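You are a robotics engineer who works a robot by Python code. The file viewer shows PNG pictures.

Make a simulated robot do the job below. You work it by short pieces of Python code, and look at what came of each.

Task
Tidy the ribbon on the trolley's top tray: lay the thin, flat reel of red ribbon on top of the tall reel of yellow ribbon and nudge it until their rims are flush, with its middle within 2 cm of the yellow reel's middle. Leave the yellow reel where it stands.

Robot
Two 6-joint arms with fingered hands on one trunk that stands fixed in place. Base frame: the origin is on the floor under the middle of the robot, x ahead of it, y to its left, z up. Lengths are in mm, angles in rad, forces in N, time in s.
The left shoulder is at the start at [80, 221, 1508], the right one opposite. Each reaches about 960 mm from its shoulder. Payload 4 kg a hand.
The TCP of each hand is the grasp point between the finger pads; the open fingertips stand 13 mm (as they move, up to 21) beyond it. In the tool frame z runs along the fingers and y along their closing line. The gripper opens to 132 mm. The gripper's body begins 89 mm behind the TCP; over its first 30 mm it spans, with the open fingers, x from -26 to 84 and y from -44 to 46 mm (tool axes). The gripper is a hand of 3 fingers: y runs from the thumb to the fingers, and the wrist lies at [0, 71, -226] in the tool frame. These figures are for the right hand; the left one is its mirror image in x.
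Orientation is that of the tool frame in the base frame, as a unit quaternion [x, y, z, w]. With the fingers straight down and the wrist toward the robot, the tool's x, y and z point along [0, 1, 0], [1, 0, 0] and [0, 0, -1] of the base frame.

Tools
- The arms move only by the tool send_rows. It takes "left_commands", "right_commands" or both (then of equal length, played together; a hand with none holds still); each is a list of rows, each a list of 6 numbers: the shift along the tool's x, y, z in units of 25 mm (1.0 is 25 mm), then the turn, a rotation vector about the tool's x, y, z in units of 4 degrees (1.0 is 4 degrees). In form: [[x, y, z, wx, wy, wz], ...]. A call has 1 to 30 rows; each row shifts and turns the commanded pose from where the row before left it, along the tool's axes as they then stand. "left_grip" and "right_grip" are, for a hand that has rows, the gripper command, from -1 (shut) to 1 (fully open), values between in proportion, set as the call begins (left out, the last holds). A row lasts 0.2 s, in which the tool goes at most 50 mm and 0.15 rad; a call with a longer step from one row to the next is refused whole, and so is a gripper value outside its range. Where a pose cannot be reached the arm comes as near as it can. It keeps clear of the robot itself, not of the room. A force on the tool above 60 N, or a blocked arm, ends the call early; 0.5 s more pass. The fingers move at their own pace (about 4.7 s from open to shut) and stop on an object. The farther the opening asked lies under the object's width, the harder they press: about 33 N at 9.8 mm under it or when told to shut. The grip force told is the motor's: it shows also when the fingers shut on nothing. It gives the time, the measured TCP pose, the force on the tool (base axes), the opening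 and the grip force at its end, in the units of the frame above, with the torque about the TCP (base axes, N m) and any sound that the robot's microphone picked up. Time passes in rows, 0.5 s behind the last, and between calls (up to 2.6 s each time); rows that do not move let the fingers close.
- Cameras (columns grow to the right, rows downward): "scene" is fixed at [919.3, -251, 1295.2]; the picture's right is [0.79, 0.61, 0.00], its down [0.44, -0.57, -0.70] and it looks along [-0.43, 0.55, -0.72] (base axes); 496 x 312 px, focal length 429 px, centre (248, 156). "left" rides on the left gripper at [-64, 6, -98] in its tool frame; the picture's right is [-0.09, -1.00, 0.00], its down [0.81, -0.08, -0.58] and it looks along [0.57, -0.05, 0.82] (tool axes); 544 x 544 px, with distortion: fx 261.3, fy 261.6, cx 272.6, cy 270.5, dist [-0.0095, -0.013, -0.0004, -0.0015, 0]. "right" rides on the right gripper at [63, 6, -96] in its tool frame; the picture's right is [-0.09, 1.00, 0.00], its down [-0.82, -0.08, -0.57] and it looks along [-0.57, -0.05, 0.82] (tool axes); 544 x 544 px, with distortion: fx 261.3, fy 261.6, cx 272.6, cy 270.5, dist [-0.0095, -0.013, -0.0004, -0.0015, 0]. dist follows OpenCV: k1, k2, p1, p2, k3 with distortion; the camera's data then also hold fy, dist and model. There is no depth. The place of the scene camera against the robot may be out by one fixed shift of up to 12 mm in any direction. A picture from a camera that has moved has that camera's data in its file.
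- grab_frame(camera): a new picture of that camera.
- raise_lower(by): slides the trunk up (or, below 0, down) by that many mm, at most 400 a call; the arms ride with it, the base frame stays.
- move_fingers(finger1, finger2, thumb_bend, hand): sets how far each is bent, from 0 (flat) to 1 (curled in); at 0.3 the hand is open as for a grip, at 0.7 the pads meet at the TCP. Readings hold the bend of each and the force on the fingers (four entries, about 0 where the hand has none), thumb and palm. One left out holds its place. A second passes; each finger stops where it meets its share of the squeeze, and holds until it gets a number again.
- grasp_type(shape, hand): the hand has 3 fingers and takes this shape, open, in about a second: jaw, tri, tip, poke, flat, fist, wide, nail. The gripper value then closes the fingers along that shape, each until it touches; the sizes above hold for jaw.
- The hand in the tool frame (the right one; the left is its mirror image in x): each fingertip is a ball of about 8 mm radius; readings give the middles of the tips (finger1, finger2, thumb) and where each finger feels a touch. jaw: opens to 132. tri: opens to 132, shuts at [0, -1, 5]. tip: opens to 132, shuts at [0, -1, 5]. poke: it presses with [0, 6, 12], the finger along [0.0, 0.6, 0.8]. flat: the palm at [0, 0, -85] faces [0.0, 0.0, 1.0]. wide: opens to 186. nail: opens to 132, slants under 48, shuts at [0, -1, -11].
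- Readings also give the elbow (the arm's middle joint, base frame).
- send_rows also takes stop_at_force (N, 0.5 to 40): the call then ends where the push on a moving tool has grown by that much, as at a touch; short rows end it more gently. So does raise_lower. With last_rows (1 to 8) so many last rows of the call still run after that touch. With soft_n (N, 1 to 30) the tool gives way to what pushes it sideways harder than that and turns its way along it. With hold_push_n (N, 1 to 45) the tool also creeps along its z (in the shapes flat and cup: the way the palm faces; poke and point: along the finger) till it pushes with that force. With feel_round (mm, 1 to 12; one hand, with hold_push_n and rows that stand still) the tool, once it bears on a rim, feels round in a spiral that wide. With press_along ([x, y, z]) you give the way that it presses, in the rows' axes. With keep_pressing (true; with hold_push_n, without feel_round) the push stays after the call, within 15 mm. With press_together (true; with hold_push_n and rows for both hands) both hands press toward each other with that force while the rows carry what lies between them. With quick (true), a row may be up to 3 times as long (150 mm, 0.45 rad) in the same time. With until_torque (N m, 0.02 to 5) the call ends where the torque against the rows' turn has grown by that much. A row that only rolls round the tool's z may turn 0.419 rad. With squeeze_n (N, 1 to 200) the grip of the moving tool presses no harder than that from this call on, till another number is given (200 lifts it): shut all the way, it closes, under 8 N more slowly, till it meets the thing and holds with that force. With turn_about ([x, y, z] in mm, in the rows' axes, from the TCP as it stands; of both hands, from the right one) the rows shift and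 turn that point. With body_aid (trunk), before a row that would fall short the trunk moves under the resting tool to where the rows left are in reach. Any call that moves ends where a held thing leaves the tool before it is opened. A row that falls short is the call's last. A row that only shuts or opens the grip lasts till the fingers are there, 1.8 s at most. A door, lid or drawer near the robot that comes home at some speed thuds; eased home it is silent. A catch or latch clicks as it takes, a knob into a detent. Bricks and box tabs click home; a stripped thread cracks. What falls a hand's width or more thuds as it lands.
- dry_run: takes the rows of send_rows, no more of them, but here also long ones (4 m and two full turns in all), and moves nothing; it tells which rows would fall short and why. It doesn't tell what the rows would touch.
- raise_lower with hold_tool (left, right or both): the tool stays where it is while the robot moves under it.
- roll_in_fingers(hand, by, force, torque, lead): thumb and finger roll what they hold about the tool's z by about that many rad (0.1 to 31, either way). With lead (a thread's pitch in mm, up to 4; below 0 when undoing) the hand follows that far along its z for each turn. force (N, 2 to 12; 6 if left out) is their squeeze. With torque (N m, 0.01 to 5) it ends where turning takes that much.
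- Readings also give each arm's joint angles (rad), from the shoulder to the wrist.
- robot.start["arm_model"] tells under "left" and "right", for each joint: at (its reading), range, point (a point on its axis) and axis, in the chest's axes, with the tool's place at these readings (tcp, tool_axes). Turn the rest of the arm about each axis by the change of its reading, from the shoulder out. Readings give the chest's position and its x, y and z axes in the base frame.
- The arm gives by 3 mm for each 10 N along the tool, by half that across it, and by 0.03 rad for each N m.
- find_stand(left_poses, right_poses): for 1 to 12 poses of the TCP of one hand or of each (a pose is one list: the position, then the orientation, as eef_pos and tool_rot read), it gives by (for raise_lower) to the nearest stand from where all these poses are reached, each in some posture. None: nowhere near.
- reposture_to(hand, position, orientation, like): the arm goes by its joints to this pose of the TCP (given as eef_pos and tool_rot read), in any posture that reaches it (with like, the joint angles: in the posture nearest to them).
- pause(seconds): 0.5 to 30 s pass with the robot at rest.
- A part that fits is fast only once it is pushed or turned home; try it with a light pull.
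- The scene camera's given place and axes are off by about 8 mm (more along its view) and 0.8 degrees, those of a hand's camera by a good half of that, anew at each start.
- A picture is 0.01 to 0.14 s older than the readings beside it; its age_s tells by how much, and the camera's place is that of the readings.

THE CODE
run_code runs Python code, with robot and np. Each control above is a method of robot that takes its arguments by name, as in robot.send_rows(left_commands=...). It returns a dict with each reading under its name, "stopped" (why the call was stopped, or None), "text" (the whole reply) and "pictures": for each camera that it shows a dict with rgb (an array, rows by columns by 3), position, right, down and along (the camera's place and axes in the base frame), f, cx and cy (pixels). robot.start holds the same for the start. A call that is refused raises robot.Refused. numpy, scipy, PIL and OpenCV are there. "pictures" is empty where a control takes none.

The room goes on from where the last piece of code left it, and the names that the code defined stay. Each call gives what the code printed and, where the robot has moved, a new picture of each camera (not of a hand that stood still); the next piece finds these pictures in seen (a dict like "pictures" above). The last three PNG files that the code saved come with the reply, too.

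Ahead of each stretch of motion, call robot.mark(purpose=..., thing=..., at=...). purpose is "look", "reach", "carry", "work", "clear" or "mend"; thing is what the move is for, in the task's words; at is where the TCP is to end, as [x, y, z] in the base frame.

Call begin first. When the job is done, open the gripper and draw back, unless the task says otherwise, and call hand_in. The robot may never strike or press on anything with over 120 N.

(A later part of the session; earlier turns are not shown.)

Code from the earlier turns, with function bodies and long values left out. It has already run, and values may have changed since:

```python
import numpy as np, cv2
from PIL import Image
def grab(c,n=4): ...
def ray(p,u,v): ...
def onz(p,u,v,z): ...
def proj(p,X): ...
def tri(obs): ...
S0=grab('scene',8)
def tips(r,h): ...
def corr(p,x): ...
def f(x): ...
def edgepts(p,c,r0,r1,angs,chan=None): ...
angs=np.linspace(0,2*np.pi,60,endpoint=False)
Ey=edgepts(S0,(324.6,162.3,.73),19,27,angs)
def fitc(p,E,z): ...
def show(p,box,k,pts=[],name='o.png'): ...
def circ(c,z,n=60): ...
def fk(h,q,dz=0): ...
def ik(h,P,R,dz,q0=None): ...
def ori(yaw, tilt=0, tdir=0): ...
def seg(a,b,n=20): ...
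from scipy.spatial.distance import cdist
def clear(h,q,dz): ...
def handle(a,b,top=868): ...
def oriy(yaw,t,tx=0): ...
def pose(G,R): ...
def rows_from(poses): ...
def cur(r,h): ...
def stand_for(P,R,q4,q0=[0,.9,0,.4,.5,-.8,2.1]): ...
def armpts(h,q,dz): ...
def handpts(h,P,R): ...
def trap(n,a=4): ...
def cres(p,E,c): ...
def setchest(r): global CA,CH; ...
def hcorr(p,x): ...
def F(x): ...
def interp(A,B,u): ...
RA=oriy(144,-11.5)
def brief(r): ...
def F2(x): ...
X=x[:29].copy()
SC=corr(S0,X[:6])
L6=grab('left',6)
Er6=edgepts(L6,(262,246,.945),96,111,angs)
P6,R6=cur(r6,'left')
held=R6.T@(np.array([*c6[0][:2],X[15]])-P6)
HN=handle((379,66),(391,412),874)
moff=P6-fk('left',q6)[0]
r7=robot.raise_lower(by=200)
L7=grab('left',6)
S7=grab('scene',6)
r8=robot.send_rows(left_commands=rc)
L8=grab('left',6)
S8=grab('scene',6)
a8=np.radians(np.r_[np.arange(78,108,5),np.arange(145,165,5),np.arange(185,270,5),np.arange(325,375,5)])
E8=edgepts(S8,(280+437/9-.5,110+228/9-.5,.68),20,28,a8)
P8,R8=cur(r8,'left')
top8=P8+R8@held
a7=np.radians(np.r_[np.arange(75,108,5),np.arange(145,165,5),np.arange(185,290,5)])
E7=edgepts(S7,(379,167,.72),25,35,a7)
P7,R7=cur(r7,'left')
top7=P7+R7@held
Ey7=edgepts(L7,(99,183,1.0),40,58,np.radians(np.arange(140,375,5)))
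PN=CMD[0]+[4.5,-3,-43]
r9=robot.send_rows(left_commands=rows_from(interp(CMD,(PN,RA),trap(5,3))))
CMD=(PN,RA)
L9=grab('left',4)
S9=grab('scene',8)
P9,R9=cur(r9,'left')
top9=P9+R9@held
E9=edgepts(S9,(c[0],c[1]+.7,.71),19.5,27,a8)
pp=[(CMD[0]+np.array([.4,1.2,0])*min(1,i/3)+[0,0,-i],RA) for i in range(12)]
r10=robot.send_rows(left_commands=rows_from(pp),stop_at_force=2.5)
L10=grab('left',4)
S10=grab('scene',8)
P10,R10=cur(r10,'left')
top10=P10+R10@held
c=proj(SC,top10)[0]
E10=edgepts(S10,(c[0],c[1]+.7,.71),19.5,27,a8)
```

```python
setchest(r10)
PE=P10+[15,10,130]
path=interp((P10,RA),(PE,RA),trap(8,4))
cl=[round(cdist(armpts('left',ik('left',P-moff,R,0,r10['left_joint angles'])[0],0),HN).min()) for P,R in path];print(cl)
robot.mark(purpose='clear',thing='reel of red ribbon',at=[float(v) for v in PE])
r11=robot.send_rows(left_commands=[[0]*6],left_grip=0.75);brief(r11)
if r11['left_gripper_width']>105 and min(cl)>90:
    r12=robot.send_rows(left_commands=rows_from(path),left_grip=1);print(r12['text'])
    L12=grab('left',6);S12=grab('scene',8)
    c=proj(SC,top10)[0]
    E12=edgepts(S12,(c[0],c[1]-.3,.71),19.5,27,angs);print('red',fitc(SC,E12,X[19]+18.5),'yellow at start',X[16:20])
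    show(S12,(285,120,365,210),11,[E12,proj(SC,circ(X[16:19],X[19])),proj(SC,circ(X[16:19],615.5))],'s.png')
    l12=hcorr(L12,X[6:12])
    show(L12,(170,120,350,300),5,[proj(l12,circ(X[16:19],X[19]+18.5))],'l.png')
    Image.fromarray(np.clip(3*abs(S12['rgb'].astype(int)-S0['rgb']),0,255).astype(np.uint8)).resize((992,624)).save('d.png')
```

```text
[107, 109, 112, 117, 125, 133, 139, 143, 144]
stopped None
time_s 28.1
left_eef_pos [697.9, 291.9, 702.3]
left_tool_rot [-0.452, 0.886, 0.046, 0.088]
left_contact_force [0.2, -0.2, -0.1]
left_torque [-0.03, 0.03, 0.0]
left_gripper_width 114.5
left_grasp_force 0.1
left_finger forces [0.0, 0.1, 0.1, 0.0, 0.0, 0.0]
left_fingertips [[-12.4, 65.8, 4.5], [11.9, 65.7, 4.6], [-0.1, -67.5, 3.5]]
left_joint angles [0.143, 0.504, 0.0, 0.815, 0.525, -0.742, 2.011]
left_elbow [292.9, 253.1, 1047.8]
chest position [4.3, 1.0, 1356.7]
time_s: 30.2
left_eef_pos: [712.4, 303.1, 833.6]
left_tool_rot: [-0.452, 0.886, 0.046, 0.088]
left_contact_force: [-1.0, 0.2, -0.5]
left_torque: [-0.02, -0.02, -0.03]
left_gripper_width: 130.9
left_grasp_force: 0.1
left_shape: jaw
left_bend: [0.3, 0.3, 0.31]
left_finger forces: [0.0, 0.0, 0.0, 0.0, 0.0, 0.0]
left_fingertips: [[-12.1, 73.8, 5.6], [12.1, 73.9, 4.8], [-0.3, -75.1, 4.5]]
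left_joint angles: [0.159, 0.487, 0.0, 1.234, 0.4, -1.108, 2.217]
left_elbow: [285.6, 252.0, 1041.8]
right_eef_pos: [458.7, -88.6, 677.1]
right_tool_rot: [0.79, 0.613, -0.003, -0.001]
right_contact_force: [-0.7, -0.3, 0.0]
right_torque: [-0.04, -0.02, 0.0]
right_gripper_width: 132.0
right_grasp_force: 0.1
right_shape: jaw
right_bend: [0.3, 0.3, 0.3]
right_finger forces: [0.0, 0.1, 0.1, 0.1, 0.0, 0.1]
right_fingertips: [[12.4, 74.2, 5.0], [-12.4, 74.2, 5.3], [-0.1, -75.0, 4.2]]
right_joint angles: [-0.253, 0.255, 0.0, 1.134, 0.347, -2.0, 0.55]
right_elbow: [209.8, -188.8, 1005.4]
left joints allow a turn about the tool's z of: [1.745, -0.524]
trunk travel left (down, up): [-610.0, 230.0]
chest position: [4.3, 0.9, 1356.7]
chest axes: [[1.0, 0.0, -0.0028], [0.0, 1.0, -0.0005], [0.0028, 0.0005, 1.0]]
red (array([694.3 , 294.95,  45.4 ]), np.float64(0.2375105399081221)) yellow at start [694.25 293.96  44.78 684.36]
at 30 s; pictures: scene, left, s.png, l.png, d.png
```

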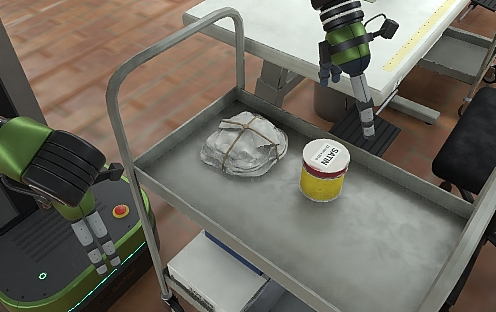

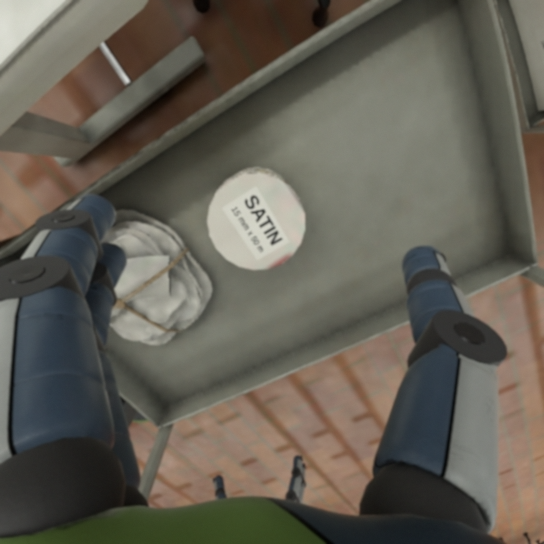

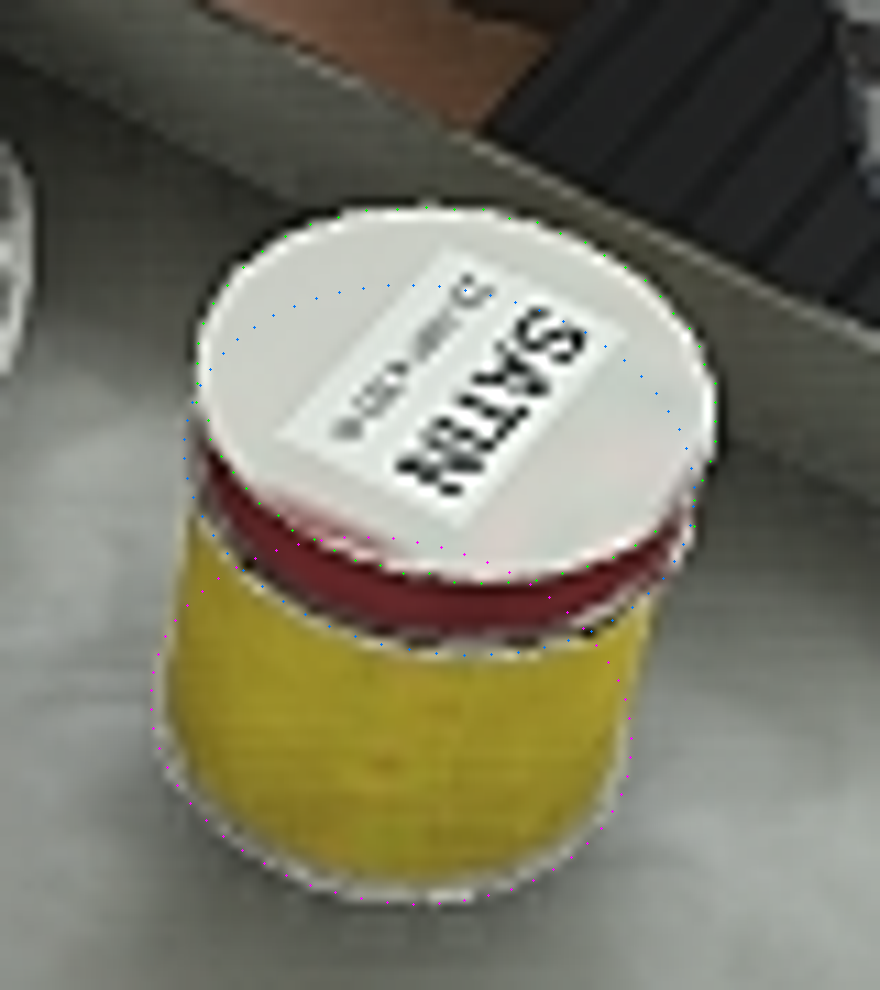

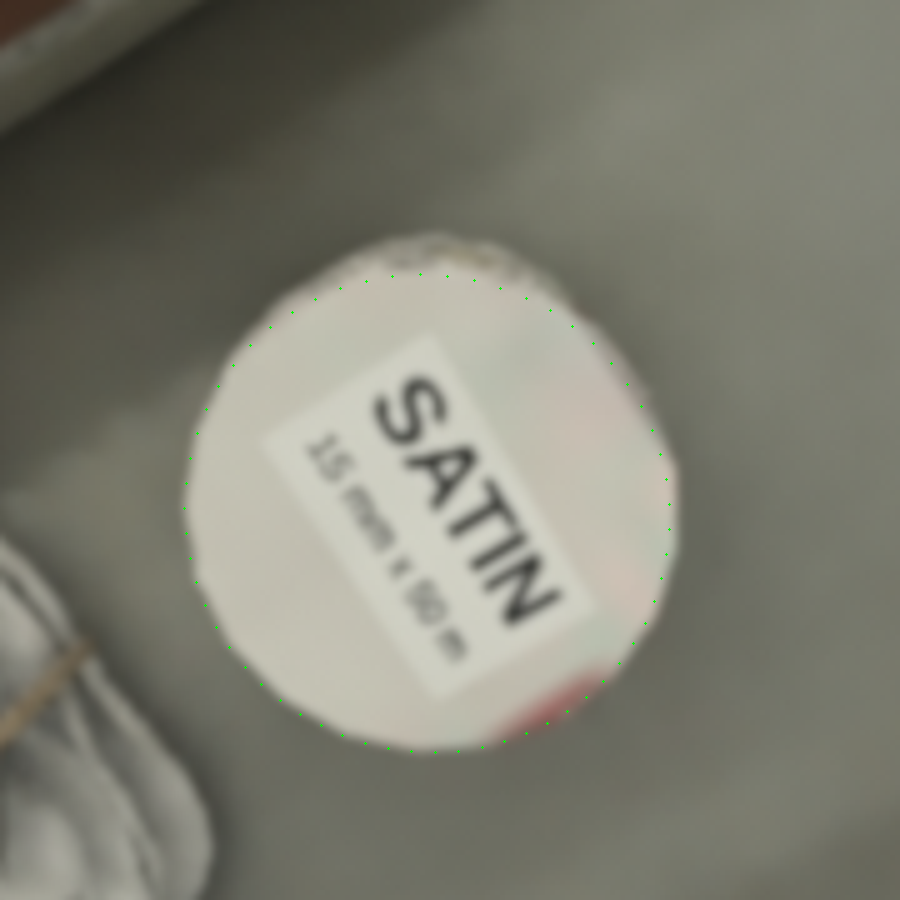

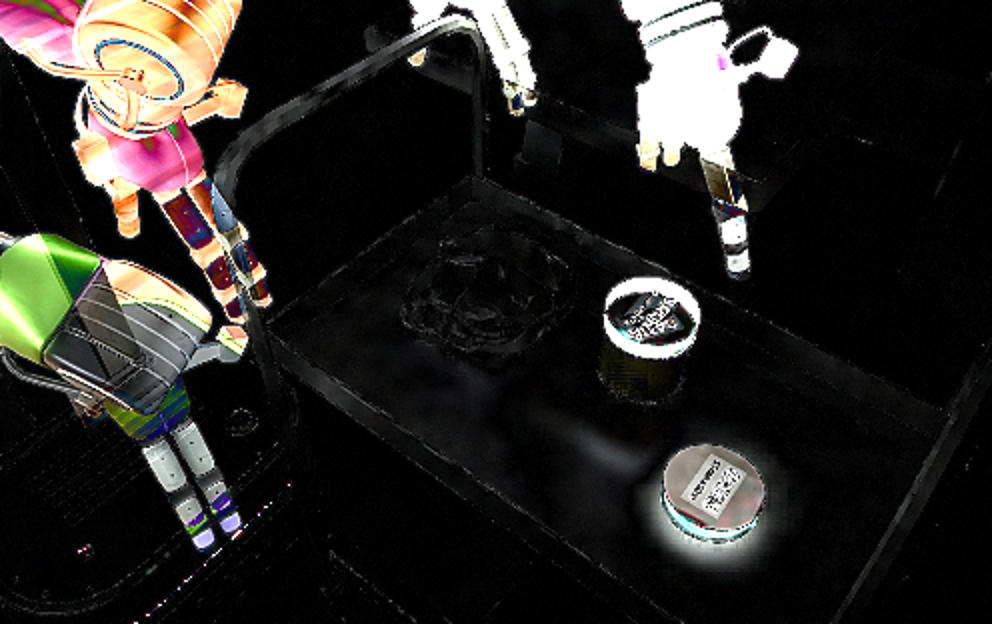

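Request:
hand_in()

```text
Handed in.
```

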